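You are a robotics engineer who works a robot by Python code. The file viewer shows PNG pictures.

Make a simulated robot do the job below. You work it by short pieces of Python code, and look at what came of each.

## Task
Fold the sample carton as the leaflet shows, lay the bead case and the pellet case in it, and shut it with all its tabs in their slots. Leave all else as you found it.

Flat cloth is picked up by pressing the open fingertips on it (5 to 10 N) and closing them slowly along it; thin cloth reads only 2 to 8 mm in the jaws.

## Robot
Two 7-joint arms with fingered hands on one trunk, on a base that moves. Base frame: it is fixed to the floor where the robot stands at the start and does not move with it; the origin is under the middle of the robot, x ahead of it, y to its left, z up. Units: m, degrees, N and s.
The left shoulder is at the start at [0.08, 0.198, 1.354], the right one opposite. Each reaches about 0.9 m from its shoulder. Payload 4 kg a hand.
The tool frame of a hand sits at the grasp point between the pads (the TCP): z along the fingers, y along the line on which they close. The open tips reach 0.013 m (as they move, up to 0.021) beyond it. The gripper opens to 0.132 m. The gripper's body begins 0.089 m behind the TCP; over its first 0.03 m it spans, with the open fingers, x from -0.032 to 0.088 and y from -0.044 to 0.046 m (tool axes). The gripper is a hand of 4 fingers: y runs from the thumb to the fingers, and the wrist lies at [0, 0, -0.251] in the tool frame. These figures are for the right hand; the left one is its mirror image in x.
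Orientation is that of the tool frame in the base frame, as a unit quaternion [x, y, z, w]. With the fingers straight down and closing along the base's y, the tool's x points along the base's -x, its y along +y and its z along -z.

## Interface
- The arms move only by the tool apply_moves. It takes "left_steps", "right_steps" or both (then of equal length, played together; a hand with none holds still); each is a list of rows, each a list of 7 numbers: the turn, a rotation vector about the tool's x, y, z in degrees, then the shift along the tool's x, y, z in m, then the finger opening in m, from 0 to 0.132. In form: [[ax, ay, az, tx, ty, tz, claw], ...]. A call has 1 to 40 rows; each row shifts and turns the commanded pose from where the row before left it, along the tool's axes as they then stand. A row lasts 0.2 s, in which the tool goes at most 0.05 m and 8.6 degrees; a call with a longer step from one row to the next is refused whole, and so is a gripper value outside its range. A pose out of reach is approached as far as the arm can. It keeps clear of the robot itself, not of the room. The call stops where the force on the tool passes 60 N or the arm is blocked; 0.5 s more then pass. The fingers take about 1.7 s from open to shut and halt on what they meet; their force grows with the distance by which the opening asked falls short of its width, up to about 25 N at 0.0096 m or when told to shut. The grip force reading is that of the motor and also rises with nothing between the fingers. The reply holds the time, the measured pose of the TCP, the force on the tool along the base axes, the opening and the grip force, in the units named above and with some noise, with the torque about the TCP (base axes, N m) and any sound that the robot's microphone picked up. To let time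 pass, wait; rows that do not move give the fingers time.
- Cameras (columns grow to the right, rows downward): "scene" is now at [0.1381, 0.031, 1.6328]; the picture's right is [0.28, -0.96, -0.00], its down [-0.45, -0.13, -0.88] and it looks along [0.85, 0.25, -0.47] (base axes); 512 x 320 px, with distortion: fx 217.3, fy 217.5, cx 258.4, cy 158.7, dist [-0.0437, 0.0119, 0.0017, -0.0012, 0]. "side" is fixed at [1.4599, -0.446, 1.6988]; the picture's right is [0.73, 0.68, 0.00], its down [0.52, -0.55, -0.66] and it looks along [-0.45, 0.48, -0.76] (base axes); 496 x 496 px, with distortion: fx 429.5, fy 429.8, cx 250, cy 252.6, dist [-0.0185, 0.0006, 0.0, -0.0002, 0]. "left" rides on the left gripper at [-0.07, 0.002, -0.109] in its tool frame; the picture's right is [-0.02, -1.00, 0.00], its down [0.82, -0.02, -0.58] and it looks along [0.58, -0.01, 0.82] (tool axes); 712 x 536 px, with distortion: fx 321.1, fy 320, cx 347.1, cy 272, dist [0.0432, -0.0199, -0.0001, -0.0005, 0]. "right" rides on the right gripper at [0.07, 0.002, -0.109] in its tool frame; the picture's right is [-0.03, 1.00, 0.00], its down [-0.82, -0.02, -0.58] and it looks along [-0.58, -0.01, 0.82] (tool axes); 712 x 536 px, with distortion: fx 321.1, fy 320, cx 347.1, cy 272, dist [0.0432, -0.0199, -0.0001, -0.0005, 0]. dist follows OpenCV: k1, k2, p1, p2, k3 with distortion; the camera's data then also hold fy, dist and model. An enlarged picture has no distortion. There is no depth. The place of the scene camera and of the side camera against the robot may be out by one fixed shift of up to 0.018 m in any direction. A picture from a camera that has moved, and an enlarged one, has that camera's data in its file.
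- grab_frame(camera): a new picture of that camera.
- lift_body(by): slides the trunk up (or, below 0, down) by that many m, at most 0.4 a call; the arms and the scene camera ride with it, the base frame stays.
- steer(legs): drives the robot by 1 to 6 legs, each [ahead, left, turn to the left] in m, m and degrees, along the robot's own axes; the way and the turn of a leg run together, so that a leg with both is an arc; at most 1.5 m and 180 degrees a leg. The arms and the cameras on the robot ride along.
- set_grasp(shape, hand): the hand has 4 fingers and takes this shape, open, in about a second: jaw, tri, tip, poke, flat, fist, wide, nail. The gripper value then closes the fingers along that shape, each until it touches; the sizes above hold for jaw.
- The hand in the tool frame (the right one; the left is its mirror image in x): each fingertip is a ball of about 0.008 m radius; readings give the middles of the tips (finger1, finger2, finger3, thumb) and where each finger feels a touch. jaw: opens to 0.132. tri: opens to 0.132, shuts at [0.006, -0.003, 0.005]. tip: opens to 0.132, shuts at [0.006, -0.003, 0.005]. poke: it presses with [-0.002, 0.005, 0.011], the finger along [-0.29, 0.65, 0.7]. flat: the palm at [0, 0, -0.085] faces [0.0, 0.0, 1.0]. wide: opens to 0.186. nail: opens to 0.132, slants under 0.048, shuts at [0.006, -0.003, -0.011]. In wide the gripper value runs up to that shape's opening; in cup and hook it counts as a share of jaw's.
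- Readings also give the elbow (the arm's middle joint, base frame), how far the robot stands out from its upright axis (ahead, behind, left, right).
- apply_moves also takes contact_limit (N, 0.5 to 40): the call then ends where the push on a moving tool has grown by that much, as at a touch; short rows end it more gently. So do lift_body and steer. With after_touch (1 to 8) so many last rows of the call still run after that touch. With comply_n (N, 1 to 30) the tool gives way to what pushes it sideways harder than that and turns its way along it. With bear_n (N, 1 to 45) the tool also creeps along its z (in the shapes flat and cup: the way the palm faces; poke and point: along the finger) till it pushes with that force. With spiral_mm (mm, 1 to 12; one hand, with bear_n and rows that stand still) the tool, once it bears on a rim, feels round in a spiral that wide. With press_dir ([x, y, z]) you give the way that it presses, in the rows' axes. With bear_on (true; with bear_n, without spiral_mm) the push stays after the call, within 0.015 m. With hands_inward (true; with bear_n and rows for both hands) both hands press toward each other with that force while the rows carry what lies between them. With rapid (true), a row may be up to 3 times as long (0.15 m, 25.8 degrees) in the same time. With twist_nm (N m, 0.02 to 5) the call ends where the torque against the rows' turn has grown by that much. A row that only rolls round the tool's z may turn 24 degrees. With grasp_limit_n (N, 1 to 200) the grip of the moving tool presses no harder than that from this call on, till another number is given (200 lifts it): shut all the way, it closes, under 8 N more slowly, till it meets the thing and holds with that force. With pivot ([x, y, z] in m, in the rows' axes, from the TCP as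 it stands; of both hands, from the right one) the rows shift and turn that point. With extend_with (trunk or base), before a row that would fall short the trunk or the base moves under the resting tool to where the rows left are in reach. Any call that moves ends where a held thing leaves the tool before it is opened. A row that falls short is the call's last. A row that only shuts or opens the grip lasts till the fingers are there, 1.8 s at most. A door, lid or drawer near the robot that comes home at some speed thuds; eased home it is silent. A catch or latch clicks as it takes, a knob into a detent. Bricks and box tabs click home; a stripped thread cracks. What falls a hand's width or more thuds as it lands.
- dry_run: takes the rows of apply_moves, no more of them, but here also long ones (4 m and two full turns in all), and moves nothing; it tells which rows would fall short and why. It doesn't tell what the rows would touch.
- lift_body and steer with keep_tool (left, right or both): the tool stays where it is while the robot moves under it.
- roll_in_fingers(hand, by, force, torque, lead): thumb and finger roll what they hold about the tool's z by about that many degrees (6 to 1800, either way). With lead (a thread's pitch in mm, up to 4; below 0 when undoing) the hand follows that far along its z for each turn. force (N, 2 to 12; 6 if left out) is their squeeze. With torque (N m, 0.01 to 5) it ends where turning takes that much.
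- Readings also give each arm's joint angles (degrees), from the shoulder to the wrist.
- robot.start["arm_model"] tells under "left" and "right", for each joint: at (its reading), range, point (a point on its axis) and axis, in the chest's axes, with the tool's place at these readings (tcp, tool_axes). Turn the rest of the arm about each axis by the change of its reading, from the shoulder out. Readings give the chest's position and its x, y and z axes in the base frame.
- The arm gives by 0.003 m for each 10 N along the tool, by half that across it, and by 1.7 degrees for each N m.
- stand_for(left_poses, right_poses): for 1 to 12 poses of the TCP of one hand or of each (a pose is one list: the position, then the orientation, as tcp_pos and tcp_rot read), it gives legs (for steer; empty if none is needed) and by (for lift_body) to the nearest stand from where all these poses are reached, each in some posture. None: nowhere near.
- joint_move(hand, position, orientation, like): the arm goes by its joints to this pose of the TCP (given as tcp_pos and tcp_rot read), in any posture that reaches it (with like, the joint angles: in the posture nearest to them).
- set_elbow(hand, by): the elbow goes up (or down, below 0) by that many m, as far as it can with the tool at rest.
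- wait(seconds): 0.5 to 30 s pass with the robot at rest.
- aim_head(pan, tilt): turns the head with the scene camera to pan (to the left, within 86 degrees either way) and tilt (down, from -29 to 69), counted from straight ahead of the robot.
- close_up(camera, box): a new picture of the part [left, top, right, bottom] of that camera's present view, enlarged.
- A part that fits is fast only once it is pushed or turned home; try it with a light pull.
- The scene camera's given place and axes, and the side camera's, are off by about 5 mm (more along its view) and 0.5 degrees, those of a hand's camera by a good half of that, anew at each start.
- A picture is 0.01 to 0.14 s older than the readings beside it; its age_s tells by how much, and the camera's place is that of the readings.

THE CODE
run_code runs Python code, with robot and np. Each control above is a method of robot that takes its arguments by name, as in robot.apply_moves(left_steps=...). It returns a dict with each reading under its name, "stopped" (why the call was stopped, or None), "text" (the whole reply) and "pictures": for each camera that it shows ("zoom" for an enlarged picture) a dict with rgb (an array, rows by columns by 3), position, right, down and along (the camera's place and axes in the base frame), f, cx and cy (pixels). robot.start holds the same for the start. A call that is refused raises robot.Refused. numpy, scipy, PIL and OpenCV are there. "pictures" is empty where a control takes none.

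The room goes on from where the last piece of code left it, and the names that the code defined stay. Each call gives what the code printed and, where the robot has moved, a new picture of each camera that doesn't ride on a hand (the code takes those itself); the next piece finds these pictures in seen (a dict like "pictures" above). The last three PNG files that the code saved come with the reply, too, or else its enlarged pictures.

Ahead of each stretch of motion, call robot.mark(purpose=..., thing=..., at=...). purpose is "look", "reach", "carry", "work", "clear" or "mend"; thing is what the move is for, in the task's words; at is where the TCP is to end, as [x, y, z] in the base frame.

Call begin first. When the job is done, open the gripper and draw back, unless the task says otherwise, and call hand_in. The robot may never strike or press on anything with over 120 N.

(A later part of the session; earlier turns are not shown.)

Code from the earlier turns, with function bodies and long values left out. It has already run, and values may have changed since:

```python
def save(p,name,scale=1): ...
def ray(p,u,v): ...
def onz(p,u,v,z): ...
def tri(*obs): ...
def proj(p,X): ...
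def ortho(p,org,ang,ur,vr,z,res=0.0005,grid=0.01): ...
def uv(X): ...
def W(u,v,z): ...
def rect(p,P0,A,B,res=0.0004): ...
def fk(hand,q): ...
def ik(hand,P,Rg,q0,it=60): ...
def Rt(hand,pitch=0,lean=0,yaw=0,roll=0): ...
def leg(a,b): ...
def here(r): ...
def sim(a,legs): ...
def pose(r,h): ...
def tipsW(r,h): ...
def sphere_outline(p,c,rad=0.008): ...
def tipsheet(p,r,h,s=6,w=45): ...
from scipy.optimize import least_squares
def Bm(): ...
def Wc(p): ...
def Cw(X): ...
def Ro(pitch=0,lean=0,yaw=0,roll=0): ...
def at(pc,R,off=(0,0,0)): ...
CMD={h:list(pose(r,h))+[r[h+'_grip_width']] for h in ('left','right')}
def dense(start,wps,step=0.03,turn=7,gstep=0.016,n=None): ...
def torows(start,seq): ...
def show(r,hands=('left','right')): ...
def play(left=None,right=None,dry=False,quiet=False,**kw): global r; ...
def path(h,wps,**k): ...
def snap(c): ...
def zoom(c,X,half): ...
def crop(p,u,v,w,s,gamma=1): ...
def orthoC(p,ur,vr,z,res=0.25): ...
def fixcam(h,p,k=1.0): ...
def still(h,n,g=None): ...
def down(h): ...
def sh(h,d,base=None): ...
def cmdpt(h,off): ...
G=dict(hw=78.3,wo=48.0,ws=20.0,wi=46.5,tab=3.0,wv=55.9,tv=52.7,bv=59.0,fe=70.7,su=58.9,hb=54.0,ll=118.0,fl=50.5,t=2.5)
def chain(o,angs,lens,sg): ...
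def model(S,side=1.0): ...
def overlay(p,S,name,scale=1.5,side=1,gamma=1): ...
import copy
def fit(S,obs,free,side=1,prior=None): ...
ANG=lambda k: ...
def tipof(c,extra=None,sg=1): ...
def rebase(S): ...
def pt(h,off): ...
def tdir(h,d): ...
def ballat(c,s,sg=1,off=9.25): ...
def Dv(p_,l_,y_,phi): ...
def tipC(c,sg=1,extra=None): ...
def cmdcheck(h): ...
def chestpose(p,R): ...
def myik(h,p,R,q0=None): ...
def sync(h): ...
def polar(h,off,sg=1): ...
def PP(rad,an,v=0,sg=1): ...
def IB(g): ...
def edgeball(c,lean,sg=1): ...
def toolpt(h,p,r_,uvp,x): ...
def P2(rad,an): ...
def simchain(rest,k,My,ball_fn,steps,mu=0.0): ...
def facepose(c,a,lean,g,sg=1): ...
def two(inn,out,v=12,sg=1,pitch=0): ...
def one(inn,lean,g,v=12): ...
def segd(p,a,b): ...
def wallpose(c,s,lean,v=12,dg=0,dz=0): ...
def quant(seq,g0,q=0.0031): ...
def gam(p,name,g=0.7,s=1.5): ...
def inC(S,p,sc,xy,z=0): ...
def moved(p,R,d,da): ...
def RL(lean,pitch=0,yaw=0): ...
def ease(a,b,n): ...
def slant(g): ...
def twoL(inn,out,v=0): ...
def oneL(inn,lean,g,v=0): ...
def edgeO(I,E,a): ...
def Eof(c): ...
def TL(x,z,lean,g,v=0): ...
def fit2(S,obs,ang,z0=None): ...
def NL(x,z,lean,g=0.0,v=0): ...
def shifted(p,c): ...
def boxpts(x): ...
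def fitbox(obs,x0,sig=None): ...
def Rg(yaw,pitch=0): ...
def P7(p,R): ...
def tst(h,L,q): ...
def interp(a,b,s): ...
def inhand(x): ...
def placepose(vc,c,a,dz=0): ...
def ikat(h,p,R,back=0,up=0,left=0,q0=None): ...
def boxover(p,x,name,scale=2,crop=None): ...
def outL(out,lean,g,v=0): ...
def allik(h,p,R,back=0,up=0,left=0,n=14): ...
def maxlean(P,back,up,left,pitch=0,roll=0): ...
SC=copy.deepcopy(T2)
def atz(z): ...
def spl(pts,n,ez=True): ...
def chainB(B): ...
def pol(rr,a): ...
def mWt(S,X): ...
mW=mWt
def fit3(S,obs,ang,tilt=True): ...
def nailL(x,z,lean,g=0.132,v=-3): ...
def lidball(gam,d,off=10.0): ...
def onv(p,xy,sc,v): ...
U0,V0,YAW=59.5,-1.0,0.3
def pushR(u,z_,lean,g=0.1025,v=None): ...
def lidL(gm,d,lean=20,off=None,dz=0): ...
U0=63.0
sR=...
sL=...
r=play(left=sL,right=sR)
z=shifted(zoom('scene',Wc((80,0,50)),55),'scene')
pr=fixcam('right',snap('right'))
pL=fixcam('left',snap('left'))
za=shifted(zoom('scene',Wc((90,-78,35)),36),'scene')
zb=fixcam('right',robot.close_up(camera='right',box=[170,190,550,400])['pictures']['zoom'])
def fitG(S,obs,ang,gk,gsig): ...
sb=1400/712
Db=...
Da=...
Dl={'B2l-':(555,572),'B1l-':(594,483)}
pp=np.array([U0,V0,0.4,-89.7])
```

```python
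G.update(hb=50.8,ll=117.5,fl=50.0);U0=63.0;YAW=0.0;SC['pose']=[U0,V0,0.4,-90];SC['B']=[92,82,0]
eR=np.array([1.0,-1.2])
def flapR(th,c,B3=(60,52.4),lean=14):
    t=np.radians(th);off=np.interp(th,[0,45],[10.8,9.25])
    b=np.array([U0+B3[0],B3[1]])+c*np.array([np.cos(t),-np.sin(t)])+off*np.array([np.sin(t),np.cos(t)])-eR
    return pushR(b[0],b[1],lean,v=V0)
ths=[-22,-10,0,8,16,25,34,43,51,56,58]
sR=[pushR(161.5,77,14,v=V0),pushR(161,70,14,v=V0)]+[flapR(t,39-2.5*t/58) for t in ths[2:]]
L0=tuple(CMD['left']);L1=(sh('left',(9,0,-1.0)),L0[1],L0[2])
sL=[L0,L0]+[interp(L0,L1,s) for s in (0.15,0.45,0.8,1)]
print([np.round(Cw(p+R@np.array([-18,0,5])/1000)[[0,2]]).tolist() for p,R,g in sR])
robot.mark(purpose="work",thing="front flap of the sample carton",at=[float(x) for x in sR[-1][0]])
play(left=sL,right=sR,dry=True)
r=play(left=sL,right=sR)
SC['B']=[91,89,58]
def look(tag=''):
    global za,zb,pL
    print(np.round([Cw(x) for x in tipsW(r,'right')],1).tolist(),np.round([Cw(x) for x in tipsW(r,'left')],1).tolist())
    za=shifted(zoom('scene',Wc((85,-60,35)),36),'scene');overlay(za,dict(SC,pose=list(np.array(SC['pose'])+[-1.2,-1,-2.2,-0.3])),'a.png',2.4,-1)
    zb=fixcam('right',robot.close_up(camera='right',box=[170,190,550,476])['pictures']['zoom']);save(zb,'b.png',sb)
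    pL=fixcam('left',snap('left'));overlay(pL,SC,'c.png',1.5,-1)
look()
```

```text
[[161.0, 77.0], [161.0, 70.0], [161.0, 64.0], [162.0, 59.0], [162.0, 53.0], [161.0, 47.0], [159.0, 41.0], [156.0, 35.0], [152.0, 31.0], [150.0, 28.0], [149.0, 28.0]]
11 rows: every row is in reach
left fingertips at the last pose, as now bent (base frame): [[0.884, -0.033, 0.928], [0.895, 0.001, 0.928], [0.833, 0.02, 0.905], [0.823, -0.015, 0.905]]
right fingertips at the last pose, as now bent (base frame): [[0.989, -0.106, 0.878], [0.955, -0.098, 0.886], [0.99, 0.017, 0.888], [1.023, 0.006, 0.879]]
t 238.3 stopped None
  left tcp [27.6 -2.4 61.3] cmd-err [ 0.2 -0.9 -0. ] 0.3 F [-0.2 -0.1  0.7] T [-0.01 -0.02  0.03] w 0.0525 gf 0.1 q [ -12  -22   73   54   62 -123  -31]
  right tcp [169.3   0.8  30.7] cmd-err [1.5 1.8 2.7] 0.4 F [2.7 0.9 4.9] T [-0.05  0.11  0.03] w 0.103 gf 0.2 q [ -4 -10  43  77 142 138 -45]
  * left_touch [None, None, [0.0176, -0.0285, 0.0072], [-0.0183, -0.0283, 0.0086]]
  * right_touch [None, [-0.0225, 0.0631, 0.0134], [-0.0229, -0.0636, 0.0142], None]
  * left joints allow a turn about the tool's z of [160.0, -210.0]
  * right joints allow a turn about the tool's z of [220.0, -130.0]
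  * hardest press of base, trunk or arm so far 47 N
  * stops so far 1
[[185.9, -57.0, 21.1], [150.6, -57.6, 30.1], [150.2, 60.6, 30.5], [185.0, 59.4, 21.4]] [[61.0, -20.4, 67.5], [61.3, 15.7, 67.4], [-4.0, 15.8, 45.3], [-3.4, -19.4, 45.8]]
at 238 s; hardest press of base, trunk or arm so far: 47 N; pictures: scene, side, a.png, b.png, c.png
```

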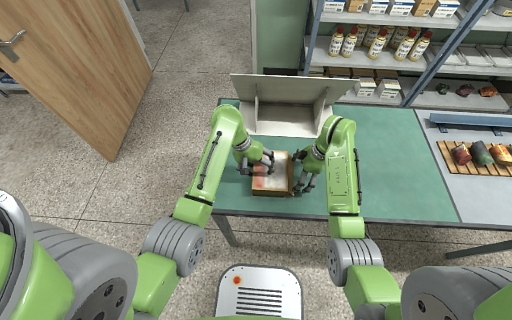

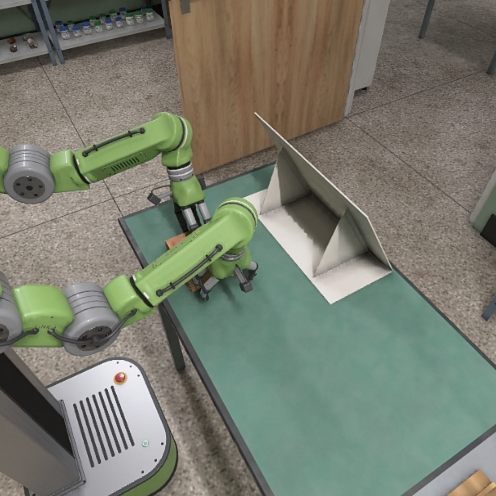

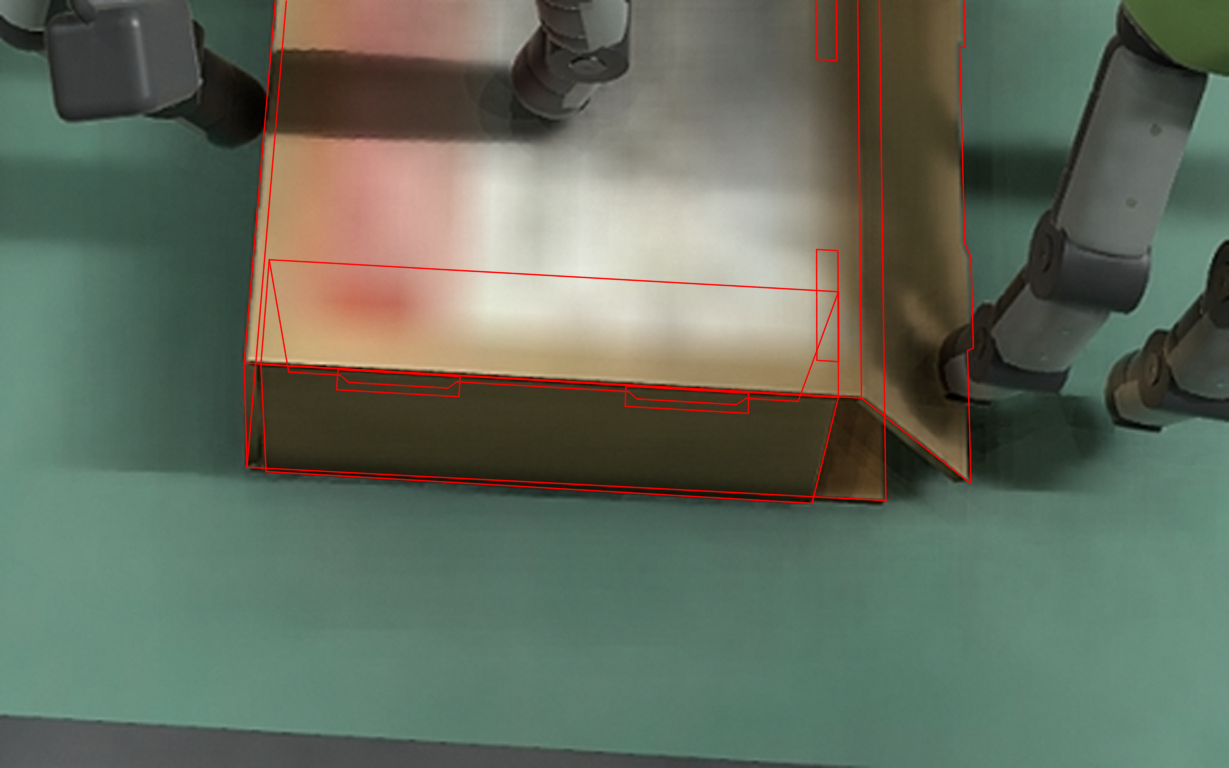

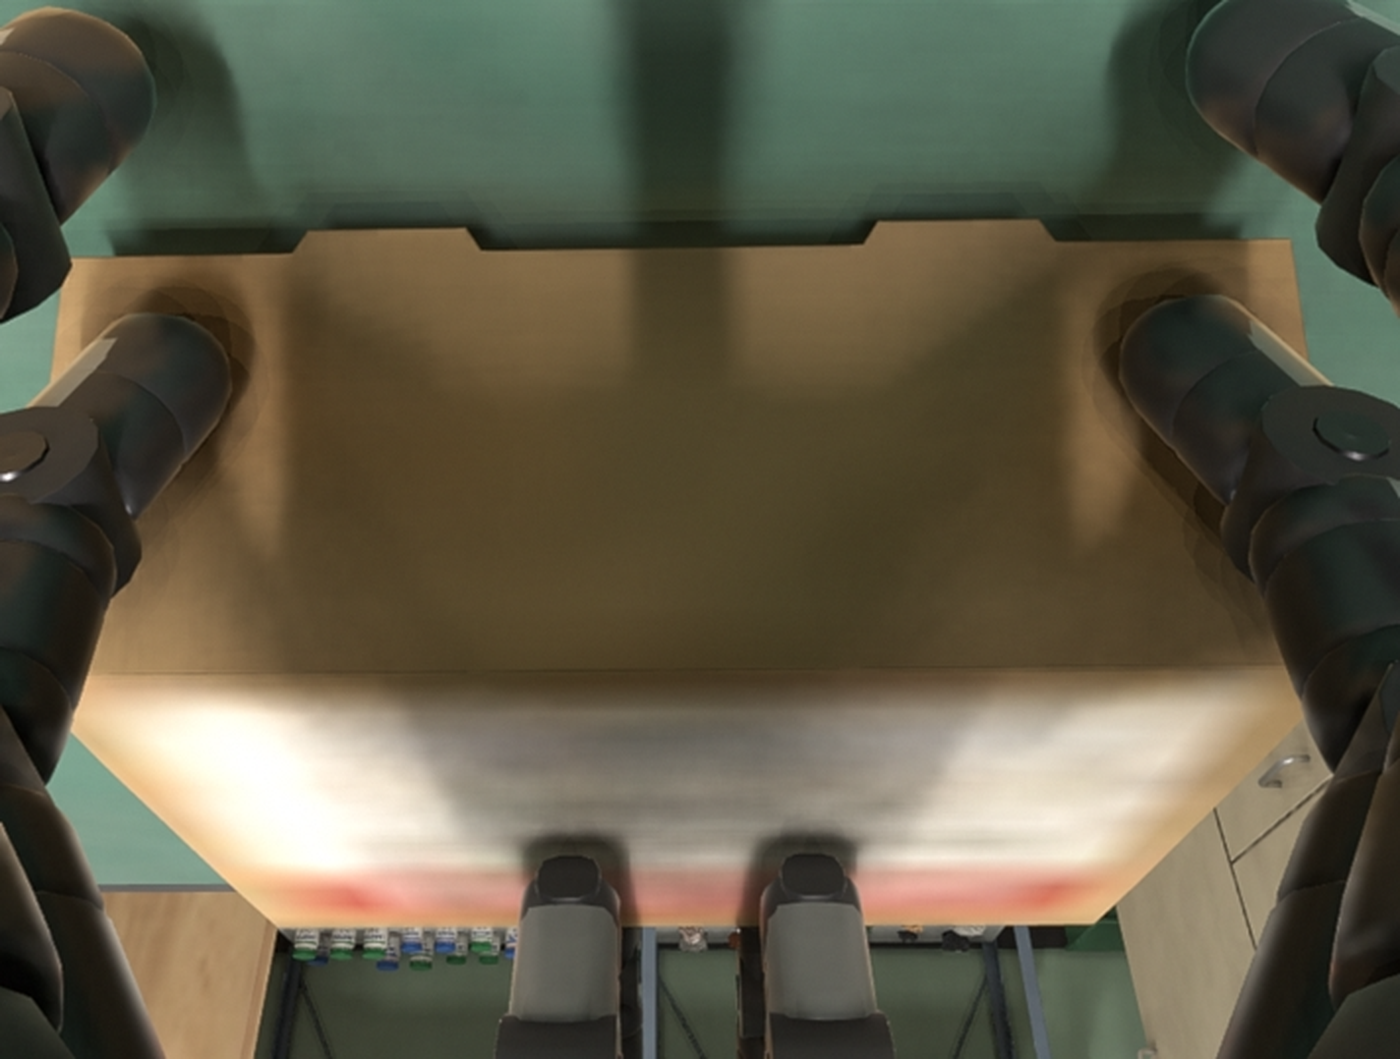

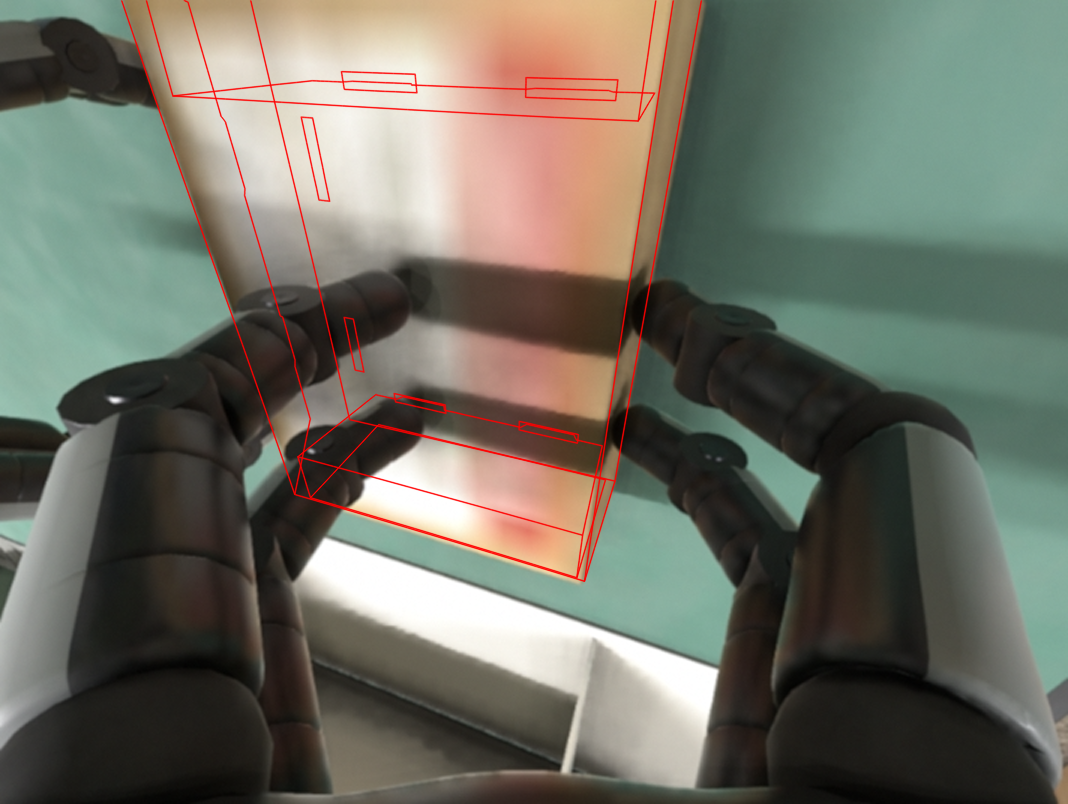

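```python
sR=[pushR(u,z_,L,v=V0) for u,z_,L in ((147.2,26.2,9.5),(145,24.8,5),(143.2,24.3,3),(142.2,27.5,3),(141,31,3),(139.6,34,3),(137.6,34.4,3),(135.6,33.7,3),(134,33.1,3))]
robot.mark(purpose="work",thing="front flap of the sample carton",at=[float(x) for x in sR[-1][0]])
play(right=sR,dry=True)
r=play(right=sR);show(r,('left',))
SC['B']=[90,86.5,84]
look()
```

```text
9 rows: every row is in reach
right fingertips at the last pose, as now bent (base frame): [[0.976, -0.102, 0.89], [0.941, -0.093, 0.893], [0.975, 0.021, 0.893], [1.01, 0.01, 0.891]]
t 240.6 stopped None
  right tcp [155.3  -1.   35.9] cmd-err [ 3.1  0.  -1.3] 0.2 F [ 5.5 -0.1 -0.1] T [ 0.01 -0.06  0.04] w 0.1018 gf 0.0 q [-13 -10  47  74 128 141 -42]
  * left_touch [None, None, [0.0181, -0.0287, 0.0076], [-0.0199, -0.0295, 0.0074]]
  * right_touch [None, [-0.024, 0.0616, 0.0123], [-0.024, -0.0614, 0.0126], None]
  * right joints allow a turn about the tool's z of [230.0, -140.0]
  * hardest press of base, trunk or arm so far 47 N
  * stops so far 1
t 240.6 stopped None
  left tcp [25.2 -0.3 61.2] cmd-err [-2.2  1.2 -0.1] 0.5 F [-5.5 -0.2  0. ] T [0.01 0.1  0.02] w 0.052 gf 0.0 q [ -12  -22   73   54   62 -123  -31]
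  * left_touch [None, None, [0.0181, -0.0287, 0.0076], [-0.0199, -0.0295, 0.0074]]
  * right_touch [None, [-0.024, 0.0616, 0.0123], [-0.024, -0.0614, 0.0126], None]
  * right joints allow a turn about the tool's z of [230.0, -140.0]
  * hardest press of base, trunk or arm so far 47 N
  * stops so far 1
[[173.6, -58.7, 29.8], [138.1, -59.1, 31.6], [136.5, 57.9, 32.1], [172.4, 57.7, 29.8]] [[58.6, -18.3, 67.2], [59.0, 17.8, 67.2], [-6.5, 17.9, 45.4], [-5.8, -19.1, 44.0]]
at 241 s; hardest press of base, trunk or arm so far: 47 N; pictures: scene, side, a.png, b.png, c.png
```

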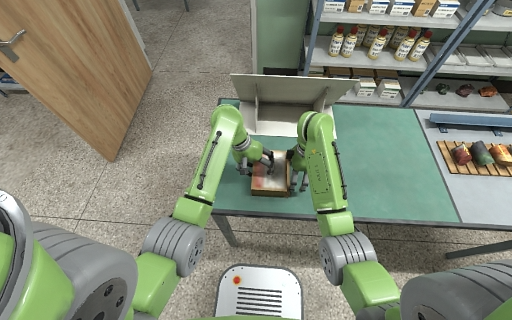

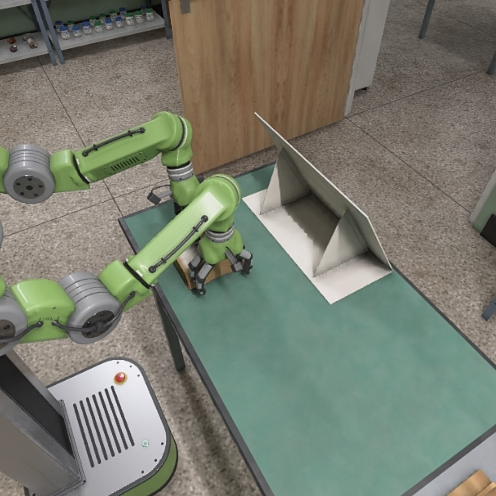

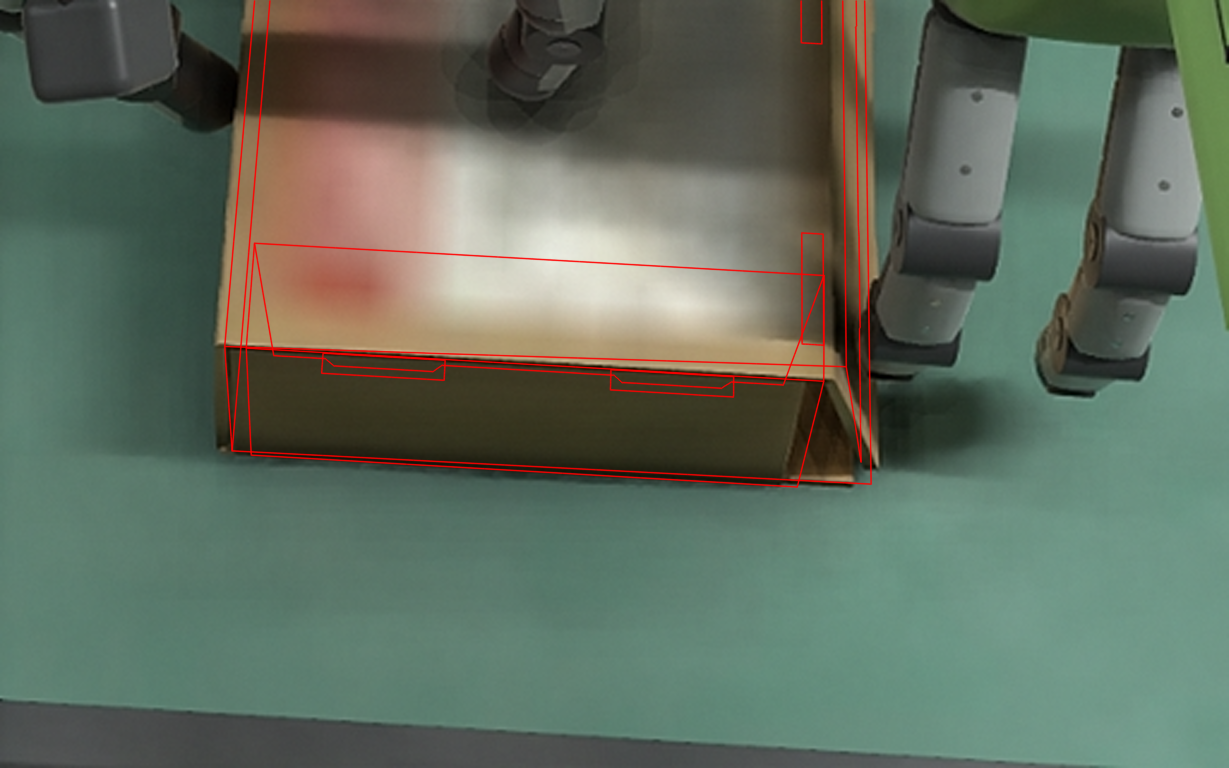

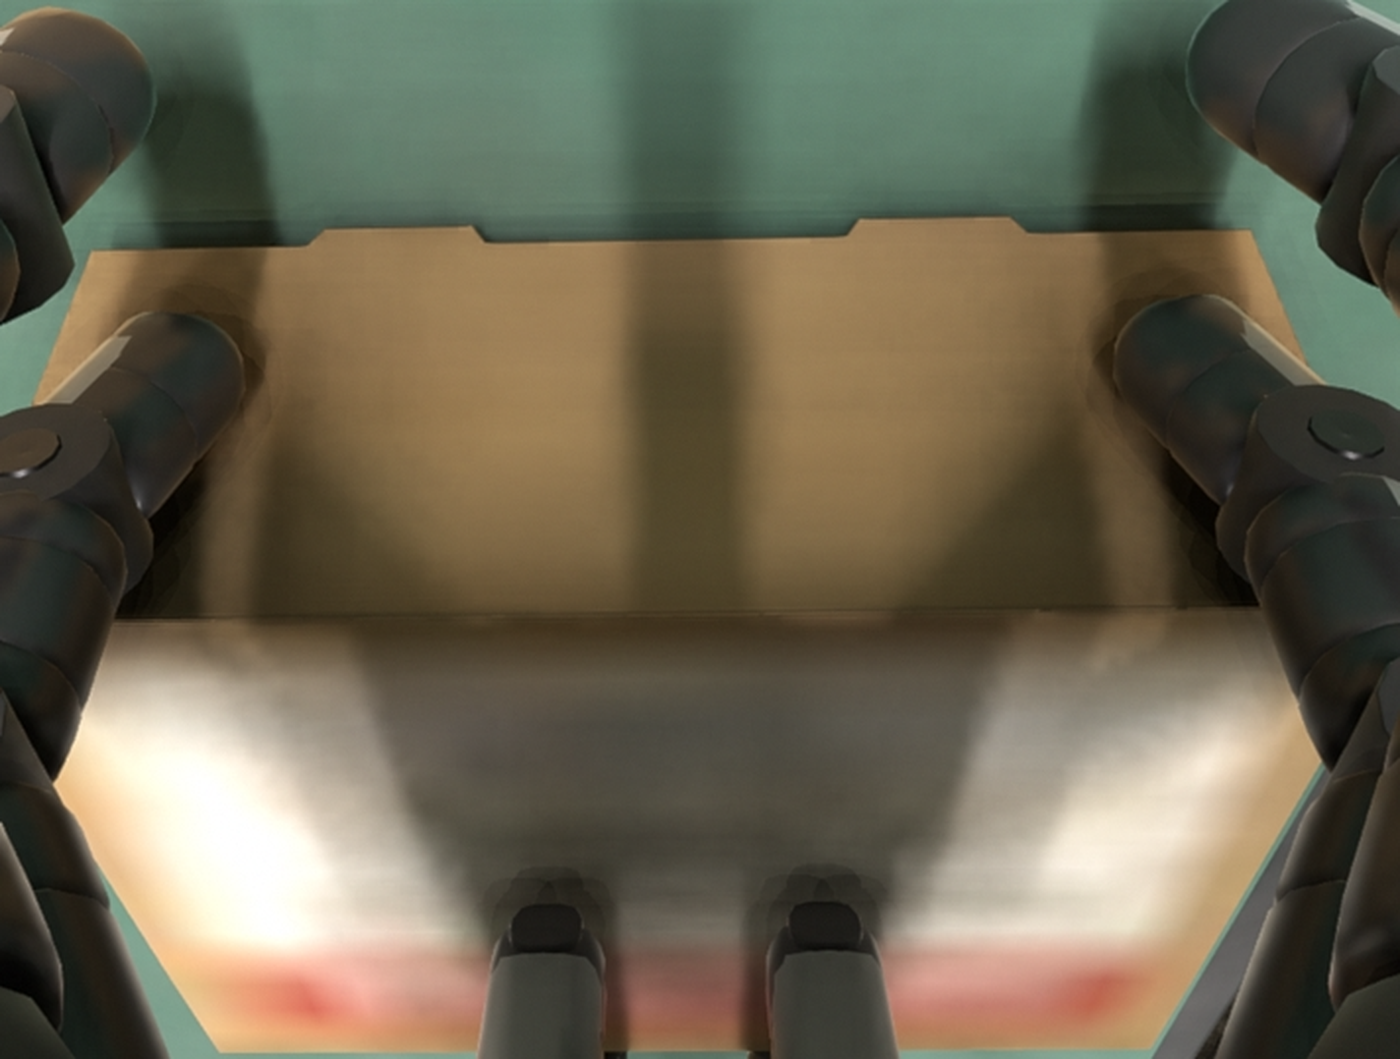

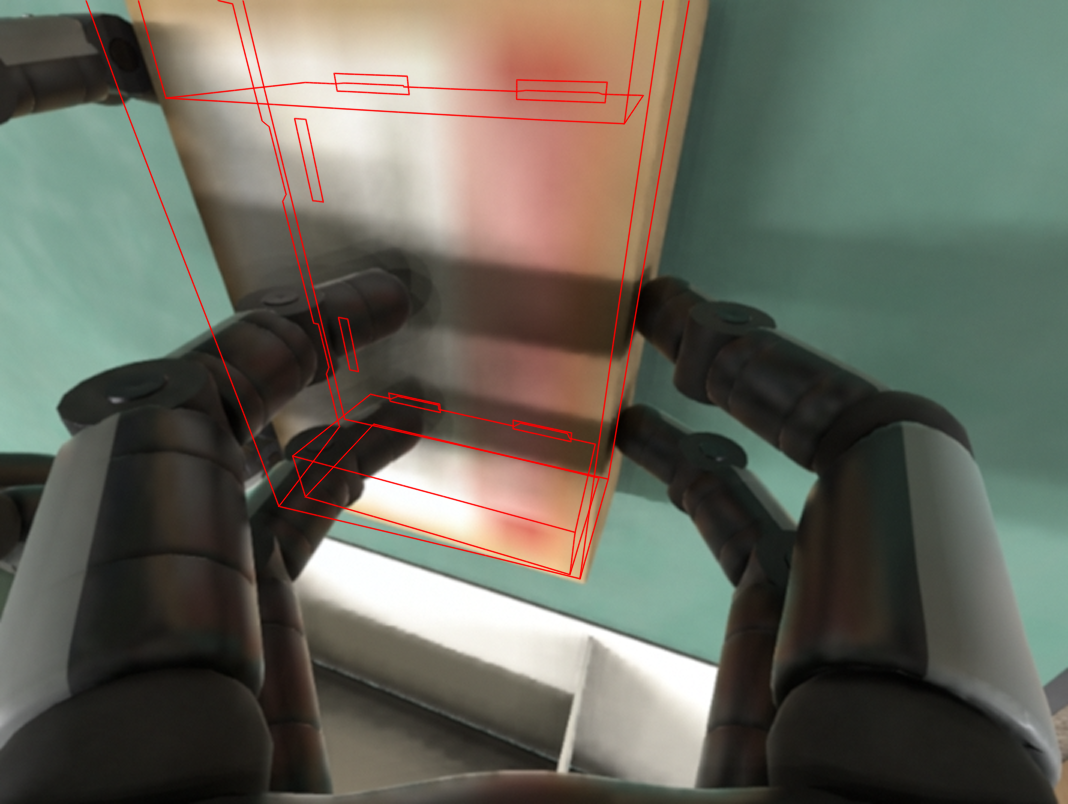

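```python
SC['B']=[92,87,74];SC['pose'][0]=59
Da={'B2r-':(217,344),'B1r-':(217,449),'B3r-':(836,377),'B4r-':(880,466),'Fr+':(853,482),'R2f-':(804,380),'R1f-':(784,480)}
Db={'B4l-':(91,253),'B4r-':(1251,230),'Btol-':(326,230),'Btil-':(473,226),'Btir-':(860,220),'Btor-':(1011,217),'Bto0l-':(309,245),'Bti0l-':(486,243),'Bti0r-':(846,235),'Bto0r-':(1027,233),'B2l-':(219,1052),'B2r-':(1151,1047)}
Dl={'B2l-':(584,583),'B1l-':(618,482)}
pp=np.array([59.5,V0,0.4,-90])
Tg,Gn=fitG(SC,[(zb,sb,Db,pp+[1.5,0,1.5,0],np.array([3,3,1.0,3])),(za,2.4,Da,pp+[-1.2,-1,-2.2,-0.3],np.array([5,1,1,1])),(pL,1.5,Dl,pp,np.array([3,2,1,1]))],ANG('B'),['fl'],np.array([0.3]))
def tabinfo(T):
    for s in (1,-1):
        N,_=model(T,s);print('inner' if s>0 else 'outer',{k:np.round(N[k][1:],1).tolist() for k in ('B2r','B3r','B4r','Btor')})
tabinfo(Tg[0]);overlay(za,Tg[1],'a.png',2.4,-1)
zc=shifted(zoom('scene',Wc((125,-78,25)),16),'scene');save(zc,'b.png',2.2)
zd=shifted(zoom('side',Wc((125,-70,20)),24),'side');save(zd,'c.png',1.8)
```

```text
B [92.3 87.1 74.9] {'fl': 50.0} [[61.2, -0.1, 1.0, -90.1], [58.3, -1.6, -1.7, -90.1], [58.9, -0.5, 0.9, -90.0]] res [-0.6 -1.2  1.  -0.3 -1.  -0.4  2.6  0.2 -2.8 -0.3  0.1 -0.3 -1.   0.8  1.9  0.2 -1.4  0.9  1.   0.2  0.7  0.2 -0.4  0.2  0.1  0.3 -0.9 -0.   0.5  0.3 -0.5
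 -0.2  0.3 -0.4 -0.6  1.2  0.6 -0.8  1.  -1.2 -1.4  1.3 -0.   0.4  0.1  0.2  0.6 -0.6 -0.6  0.5 -0.2  0.3  0.5 -0.   0.   0.   0.  -0.1]
inner {'B2r': [-56.1, 51.1], 'B3r': [59.8, 52.1], 'B4r': [72.9, 4.6], 'Btor': [73.7, 1.8]}
outer {'B2r': [-57.8, 52.9], 'B3r': [61.3, 54.1], 'B4r': [75.3, 5.3], 'Btor': [76.1, 2.4]}
at 241 s; hardest press of base, trunk or arm so far: 47 N; pictures: a.png, b.png, c.png
```

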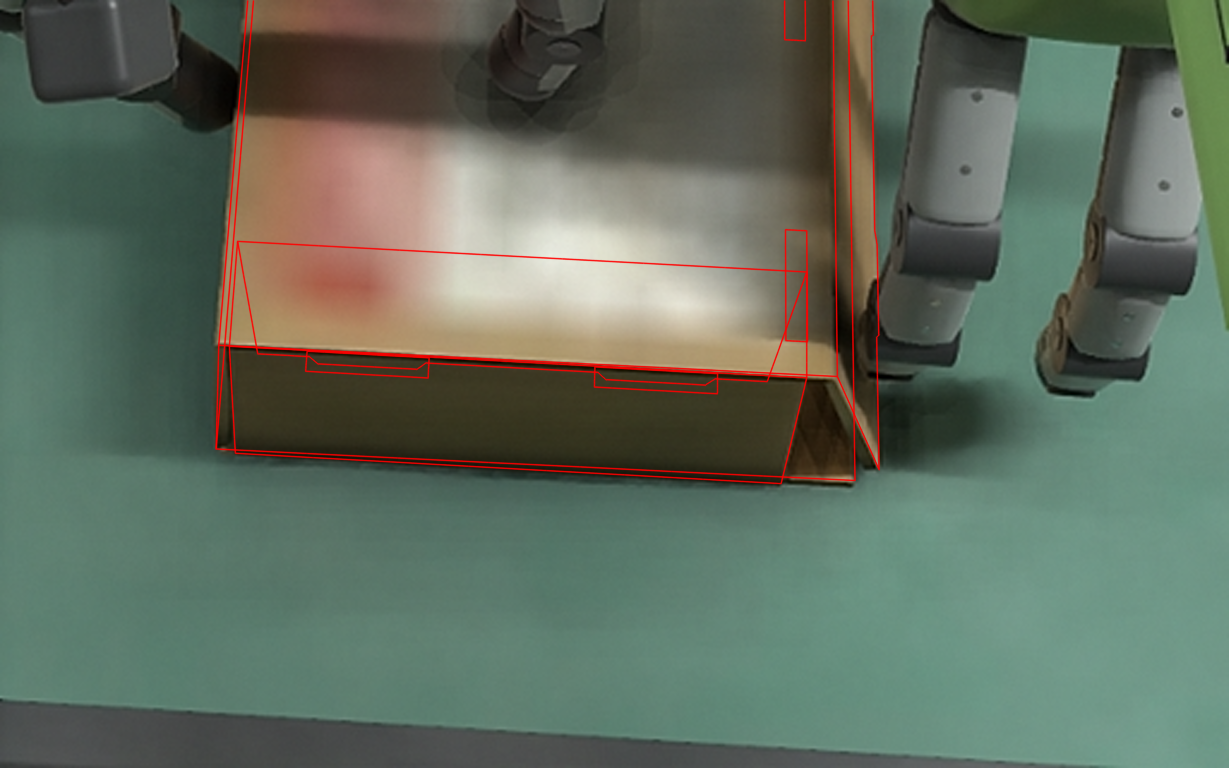

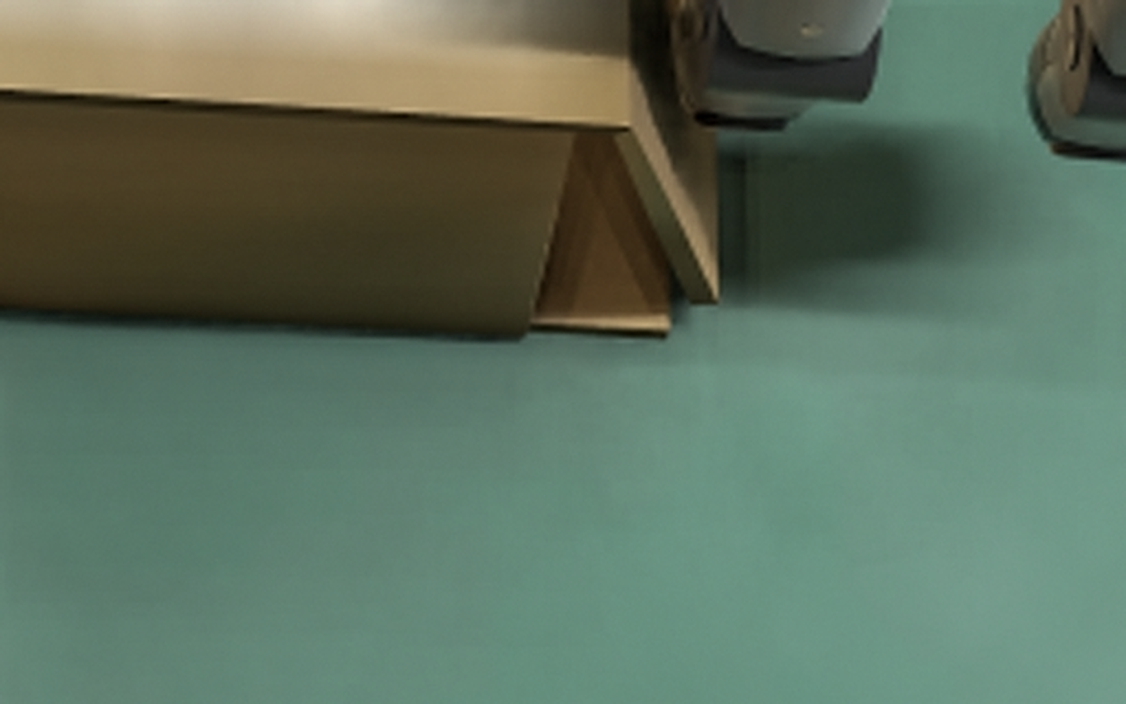

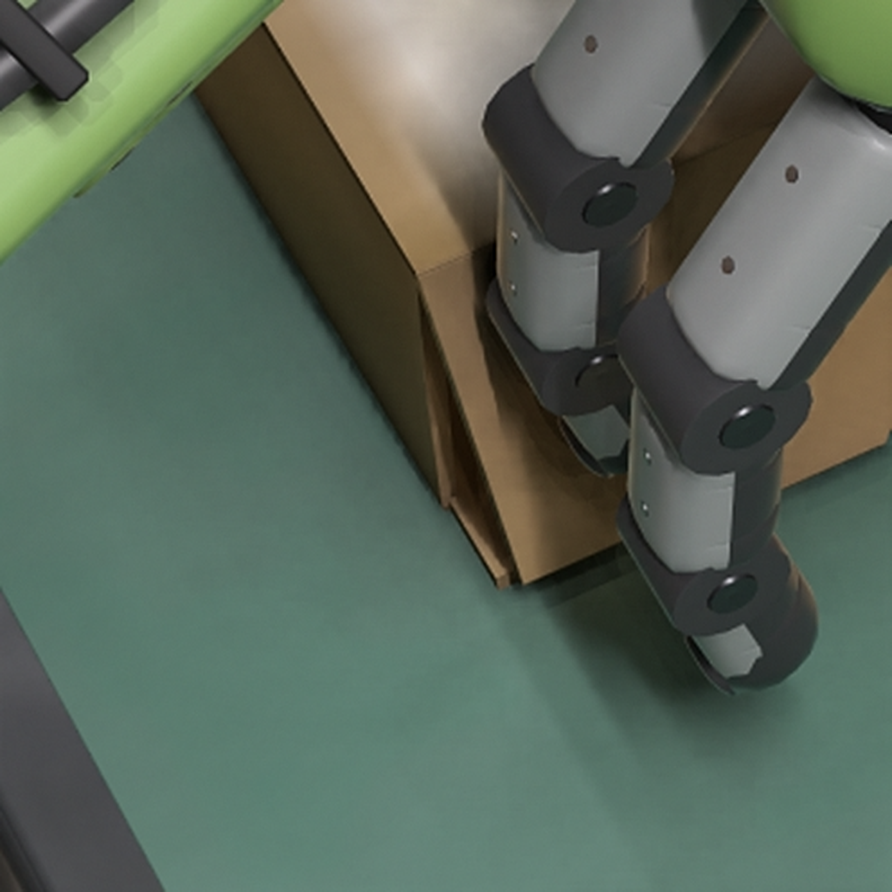

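```python
sR=[pushR(u,z_,L,v=V0) for u,z_,L in ((133.6,33.3,0),(133,34.6,-2.5),(132.6,36.8,-2.5),(132.3,39,-2.2),(131.4,39.6,-0.5),(130.3,39.5,1.5),(129.2,39.3,3.5),(128.4,39.1,4.5))]
play(right=sR,dry=True)
r=play(right=sR);show(r,('left',))
SC['B']=[92,85,83];SC['pose'][0]=59
look()
zd=shifted(zoom('side',Wc((125,-70,20)),24),'side');save(zd,'c.png',1.8)
```

```text
8 rows: every row is in reach
right fingertips at the last pose, as now bent (base frame): [[0.97, -0.101, 0.895], [0.936, -0.09, 0.899], [0.97, 0.022, 0.899], [1.004, 0.011, 0.896]]
t 242.7 stopped None
  right tcp [148.7  -0.5  41.1] cmd-err [ 2.   0.5 -1.6] 0.2 F [ 6.1 -0.1 -0.7] T [ 0.04 -0.03  0.02] w 0.1029 gf 0.0 q [-13 -10  47  74 129 143 -42]
  * left_touch [None, [0.0176, 0.0347, 0.0152], [0.0178, -0.0294, 0.0076], [-0.0191, -0.0284, 0.0076]]
  * right_touch [None, [-0.0243, 0.0591, 0.0064], [-0.0252, -0.0597, 0.0056], None]
  * right joints allow a turn about the tool's z of [230.0, -140.0]
  * hardest press of base, trunk or arm so far 47 N
  * stops so far 1
t 242.7 stopped None
  left tcp [24.8 -0.4 61.2] cmd-err [-2.6  1.1 -0.1] 0.5 F [-6.9 -0.7  1. ] T [ 0.03  0.05 -0.04] w 0.0525 gf 0.1 q [ -12  -22   73   54   62 -123  -31]
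  * left_touch [None, [0.0176, 0.0347, 0.0152], [0.0178, -0.0294, 0.0076], [-0.0191, -0.0284, 0.0076]]
  * right_touch [None, [-0.0243, 0.0591, 0.0064], [-0.0252, -0.0597, 0.0056], None]
  * right joints allow a turn about the tool's z of [230.0, -140.0]
  * hardest press of base, trunk or arm so far 47 N
  * stops so far 1
[[166.8, -58.3, 34.8], [130.1, -60.1, 37.7], [130.6, 59.8, 37.2], [165.7, 58.1, 34.4]] [[57.4, -18.4, 68.8], [58.6, 17.7, 67.1], [-4.7, 17.8, 44.6], [-5.4, -19.9, 45.5]]
at 243 s; hardest press of base, trunk or arm so far: 47 N; pictures: scene, side, a.png, b.png, c.png
```

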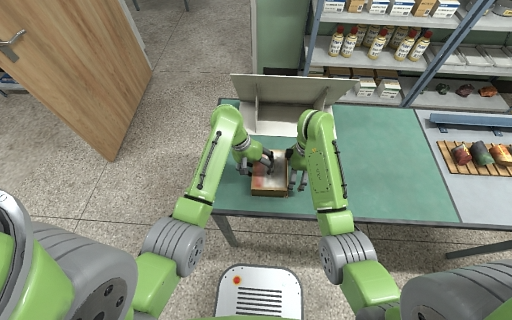

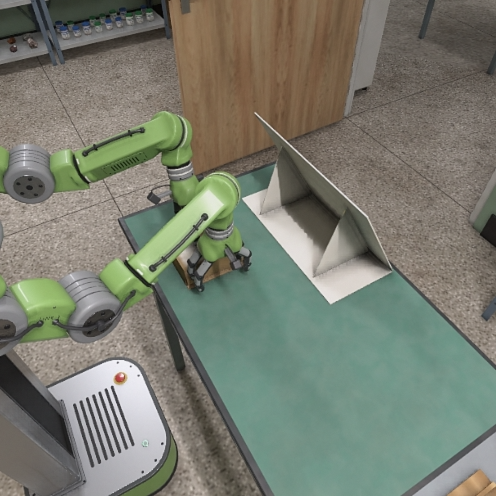

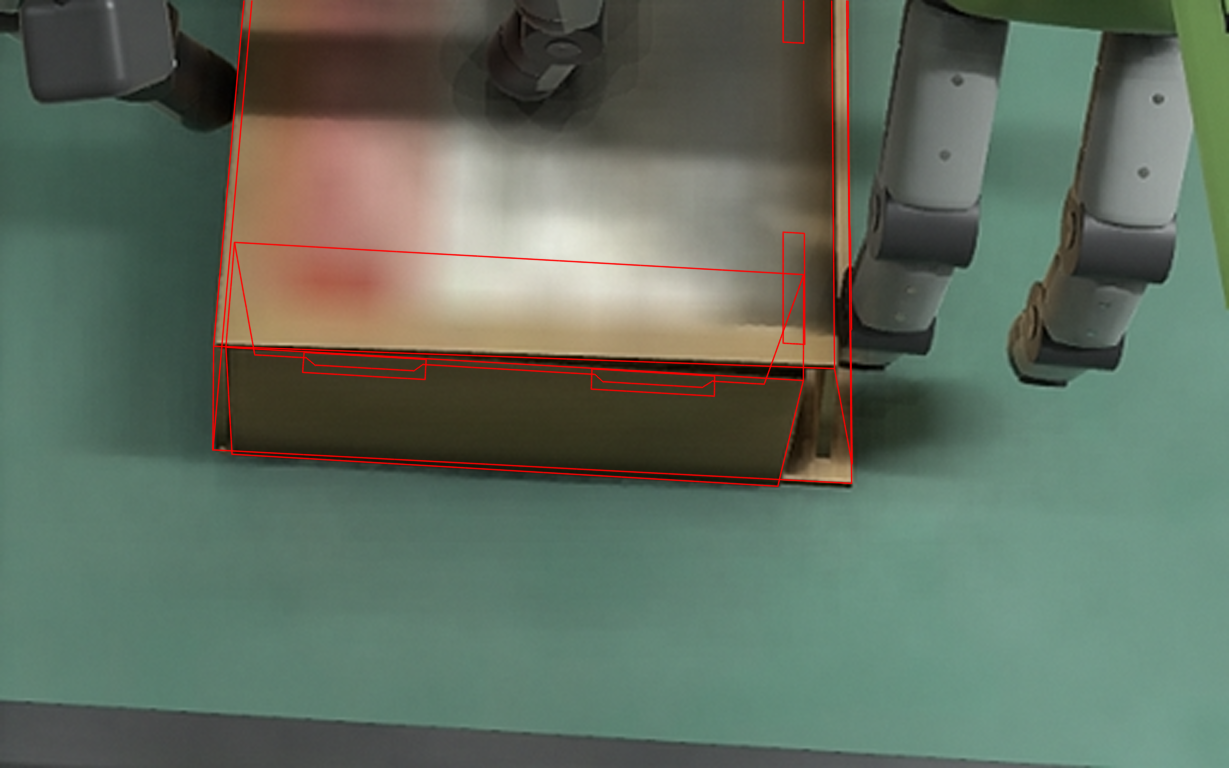

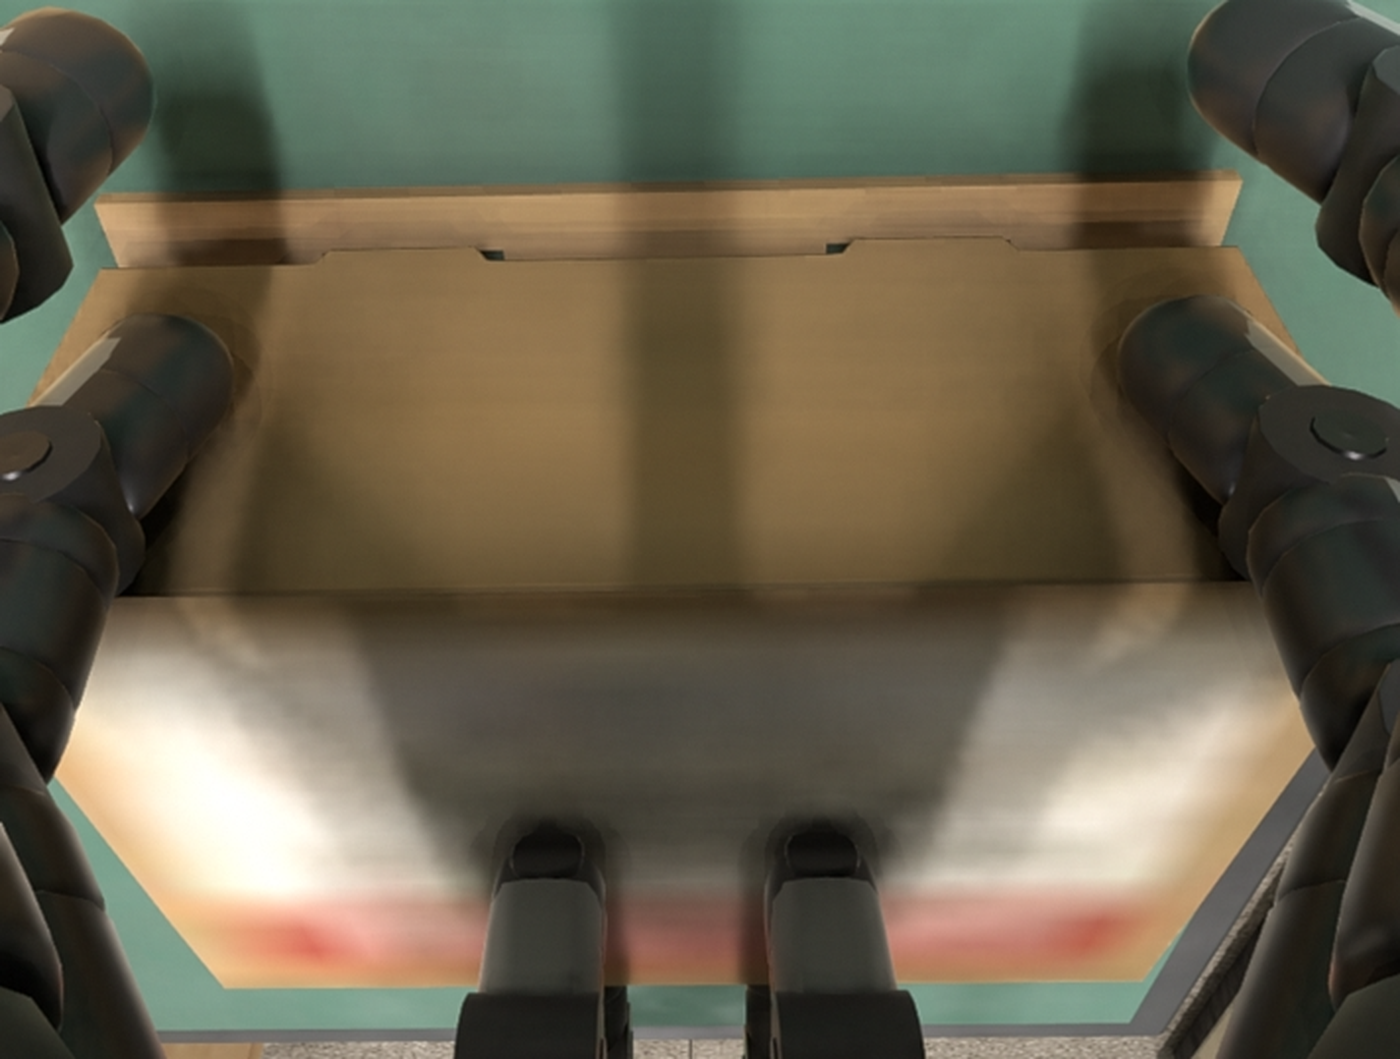

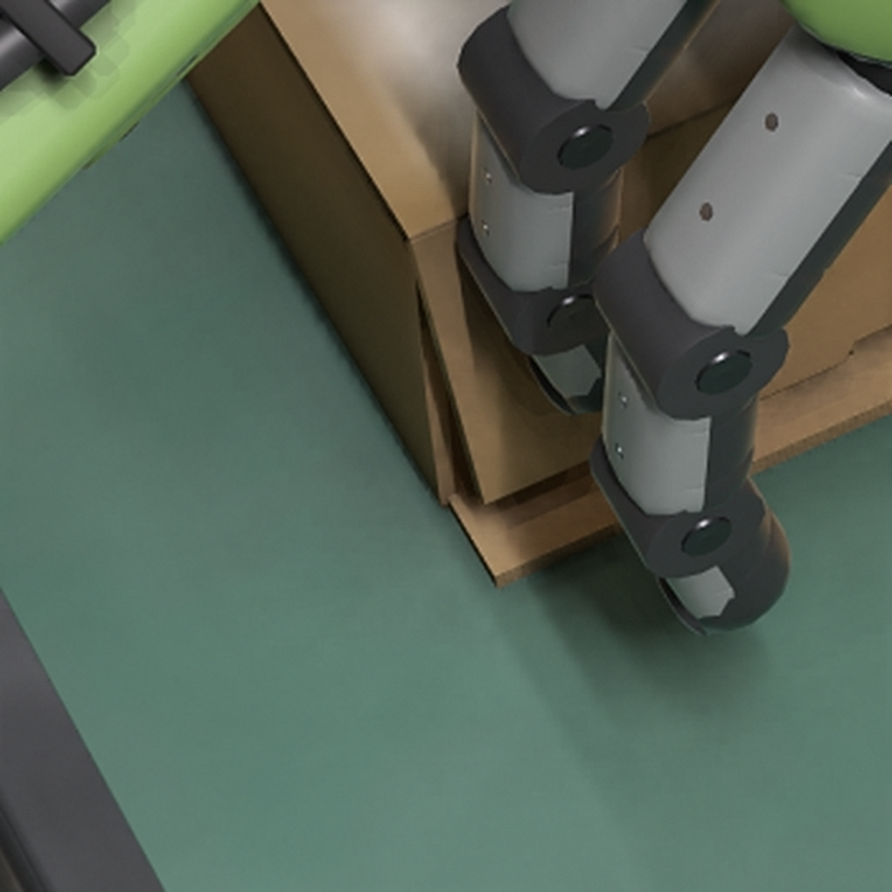

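```python
SC['B']=[92,85,88]
Da={'B2r-':(216,344),'B1r-':(216,449),'B3r-':(835,365),'B4r-':(830,457),'Fr+':(851,482),'R2f-':(804,380),'R1f-':(783,480)}
Db={'Fl+':(95,206),'Fr+':(1242,181),'Fso2l+':(503,251),'Fso2r+':(826,244),'B4l-':(101,269),'B4r-':(1239,247),'Btol-':(328,251),'Btil-':(478,248),'Btir-':(854,239),'Btor-':(1005,237),'Bto0l-':(315,264),'Bti0l-':(488,261),'Bti0r-':(843,253),'Bto0r-':(1017,251),'B2l-':(224,988),'B2r-':(1143,981)}
Dd={'B3r-':(411,240),'B4r-':(485,504),'Fr+':(497,576),'R1f-':(443,505)}
pp=np.array([59.2,V0,0.4,-90])
Tg,Gn=fitG(SC,[(zb,sb,Db,pp+[1.5,0,1.0,0],np.array([3,3,1.0,3])),(za,2.4,Da,pp+[-1.2,-1,-2.2,-0.3],np.array([5,1,1,1])),(zd,1.8,Dd,pp+[1,0,0,0],np.array([3,3,1,0.5]))],ANG('B'),['fl'],np.array([0.3]))
tabinfo(Tg[0]);overlay(zb,Tg[0],'a.png',sb,-1)
zc=shifted(zoom('scene',Wc((120,-78,25)),16),'scene');save(zc,'b.png',2.2)
ze=robot.close_up(camera='right',box=[230,220,490,300])['pictures']['zoom'];save(ze,'c.png',2)
```

```text
B [91.9 84.5 89.1] {'fl': 50.0} [[60.2, -0.9, 2.0, -90.1], [58.2, -1.6, -2.0, -90.2], [60.7, -1.3, 0.4, -89.8]] res [-0.5 -0.6  0.2 -0.2  0.5  0.4  0.6  0.7 -1.3  0.1  0.7 -0.4  0.9 -0.4  1.5 -0.5 -2.2  0.3 -1.  -0.3 -1.3  0.5  2.1  0.2 -2.   0.7  2.1 -0.2  1.   0.6 -1.3
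 -0.9 -0.2  0.   0.6 -0.  -0.4  0.3 -0.4 -0.3  0.6 -0.7 -0.   0.7  1.  -0.5  0.5 -0.8 -1.4  1.6  0.   0.4 -0.2  0.1  0.4 -0.  -1.4  0.5 -0.3 -1.   1.2  0.5
  0.2 -0.1  0.   0.3 -0.  -0.   0.  -0.2]
inner {'B2r': [-56.5, 51.2], 'B3r': [59.1, 58.6], 'B4r': [62.6, 9.6], 'Btor': [62.9, 6.6]}
outer {'B2r': [-58.3, 52.9], 'B3r': [60.7, 60.5], 'B4r': [65.1, 9.8], 'Btor': [65.4, 6.8]}
at 243 s; hardest press of base, trunk or arm so far: 47 N; pictures: a.png, b.png, c.png
```

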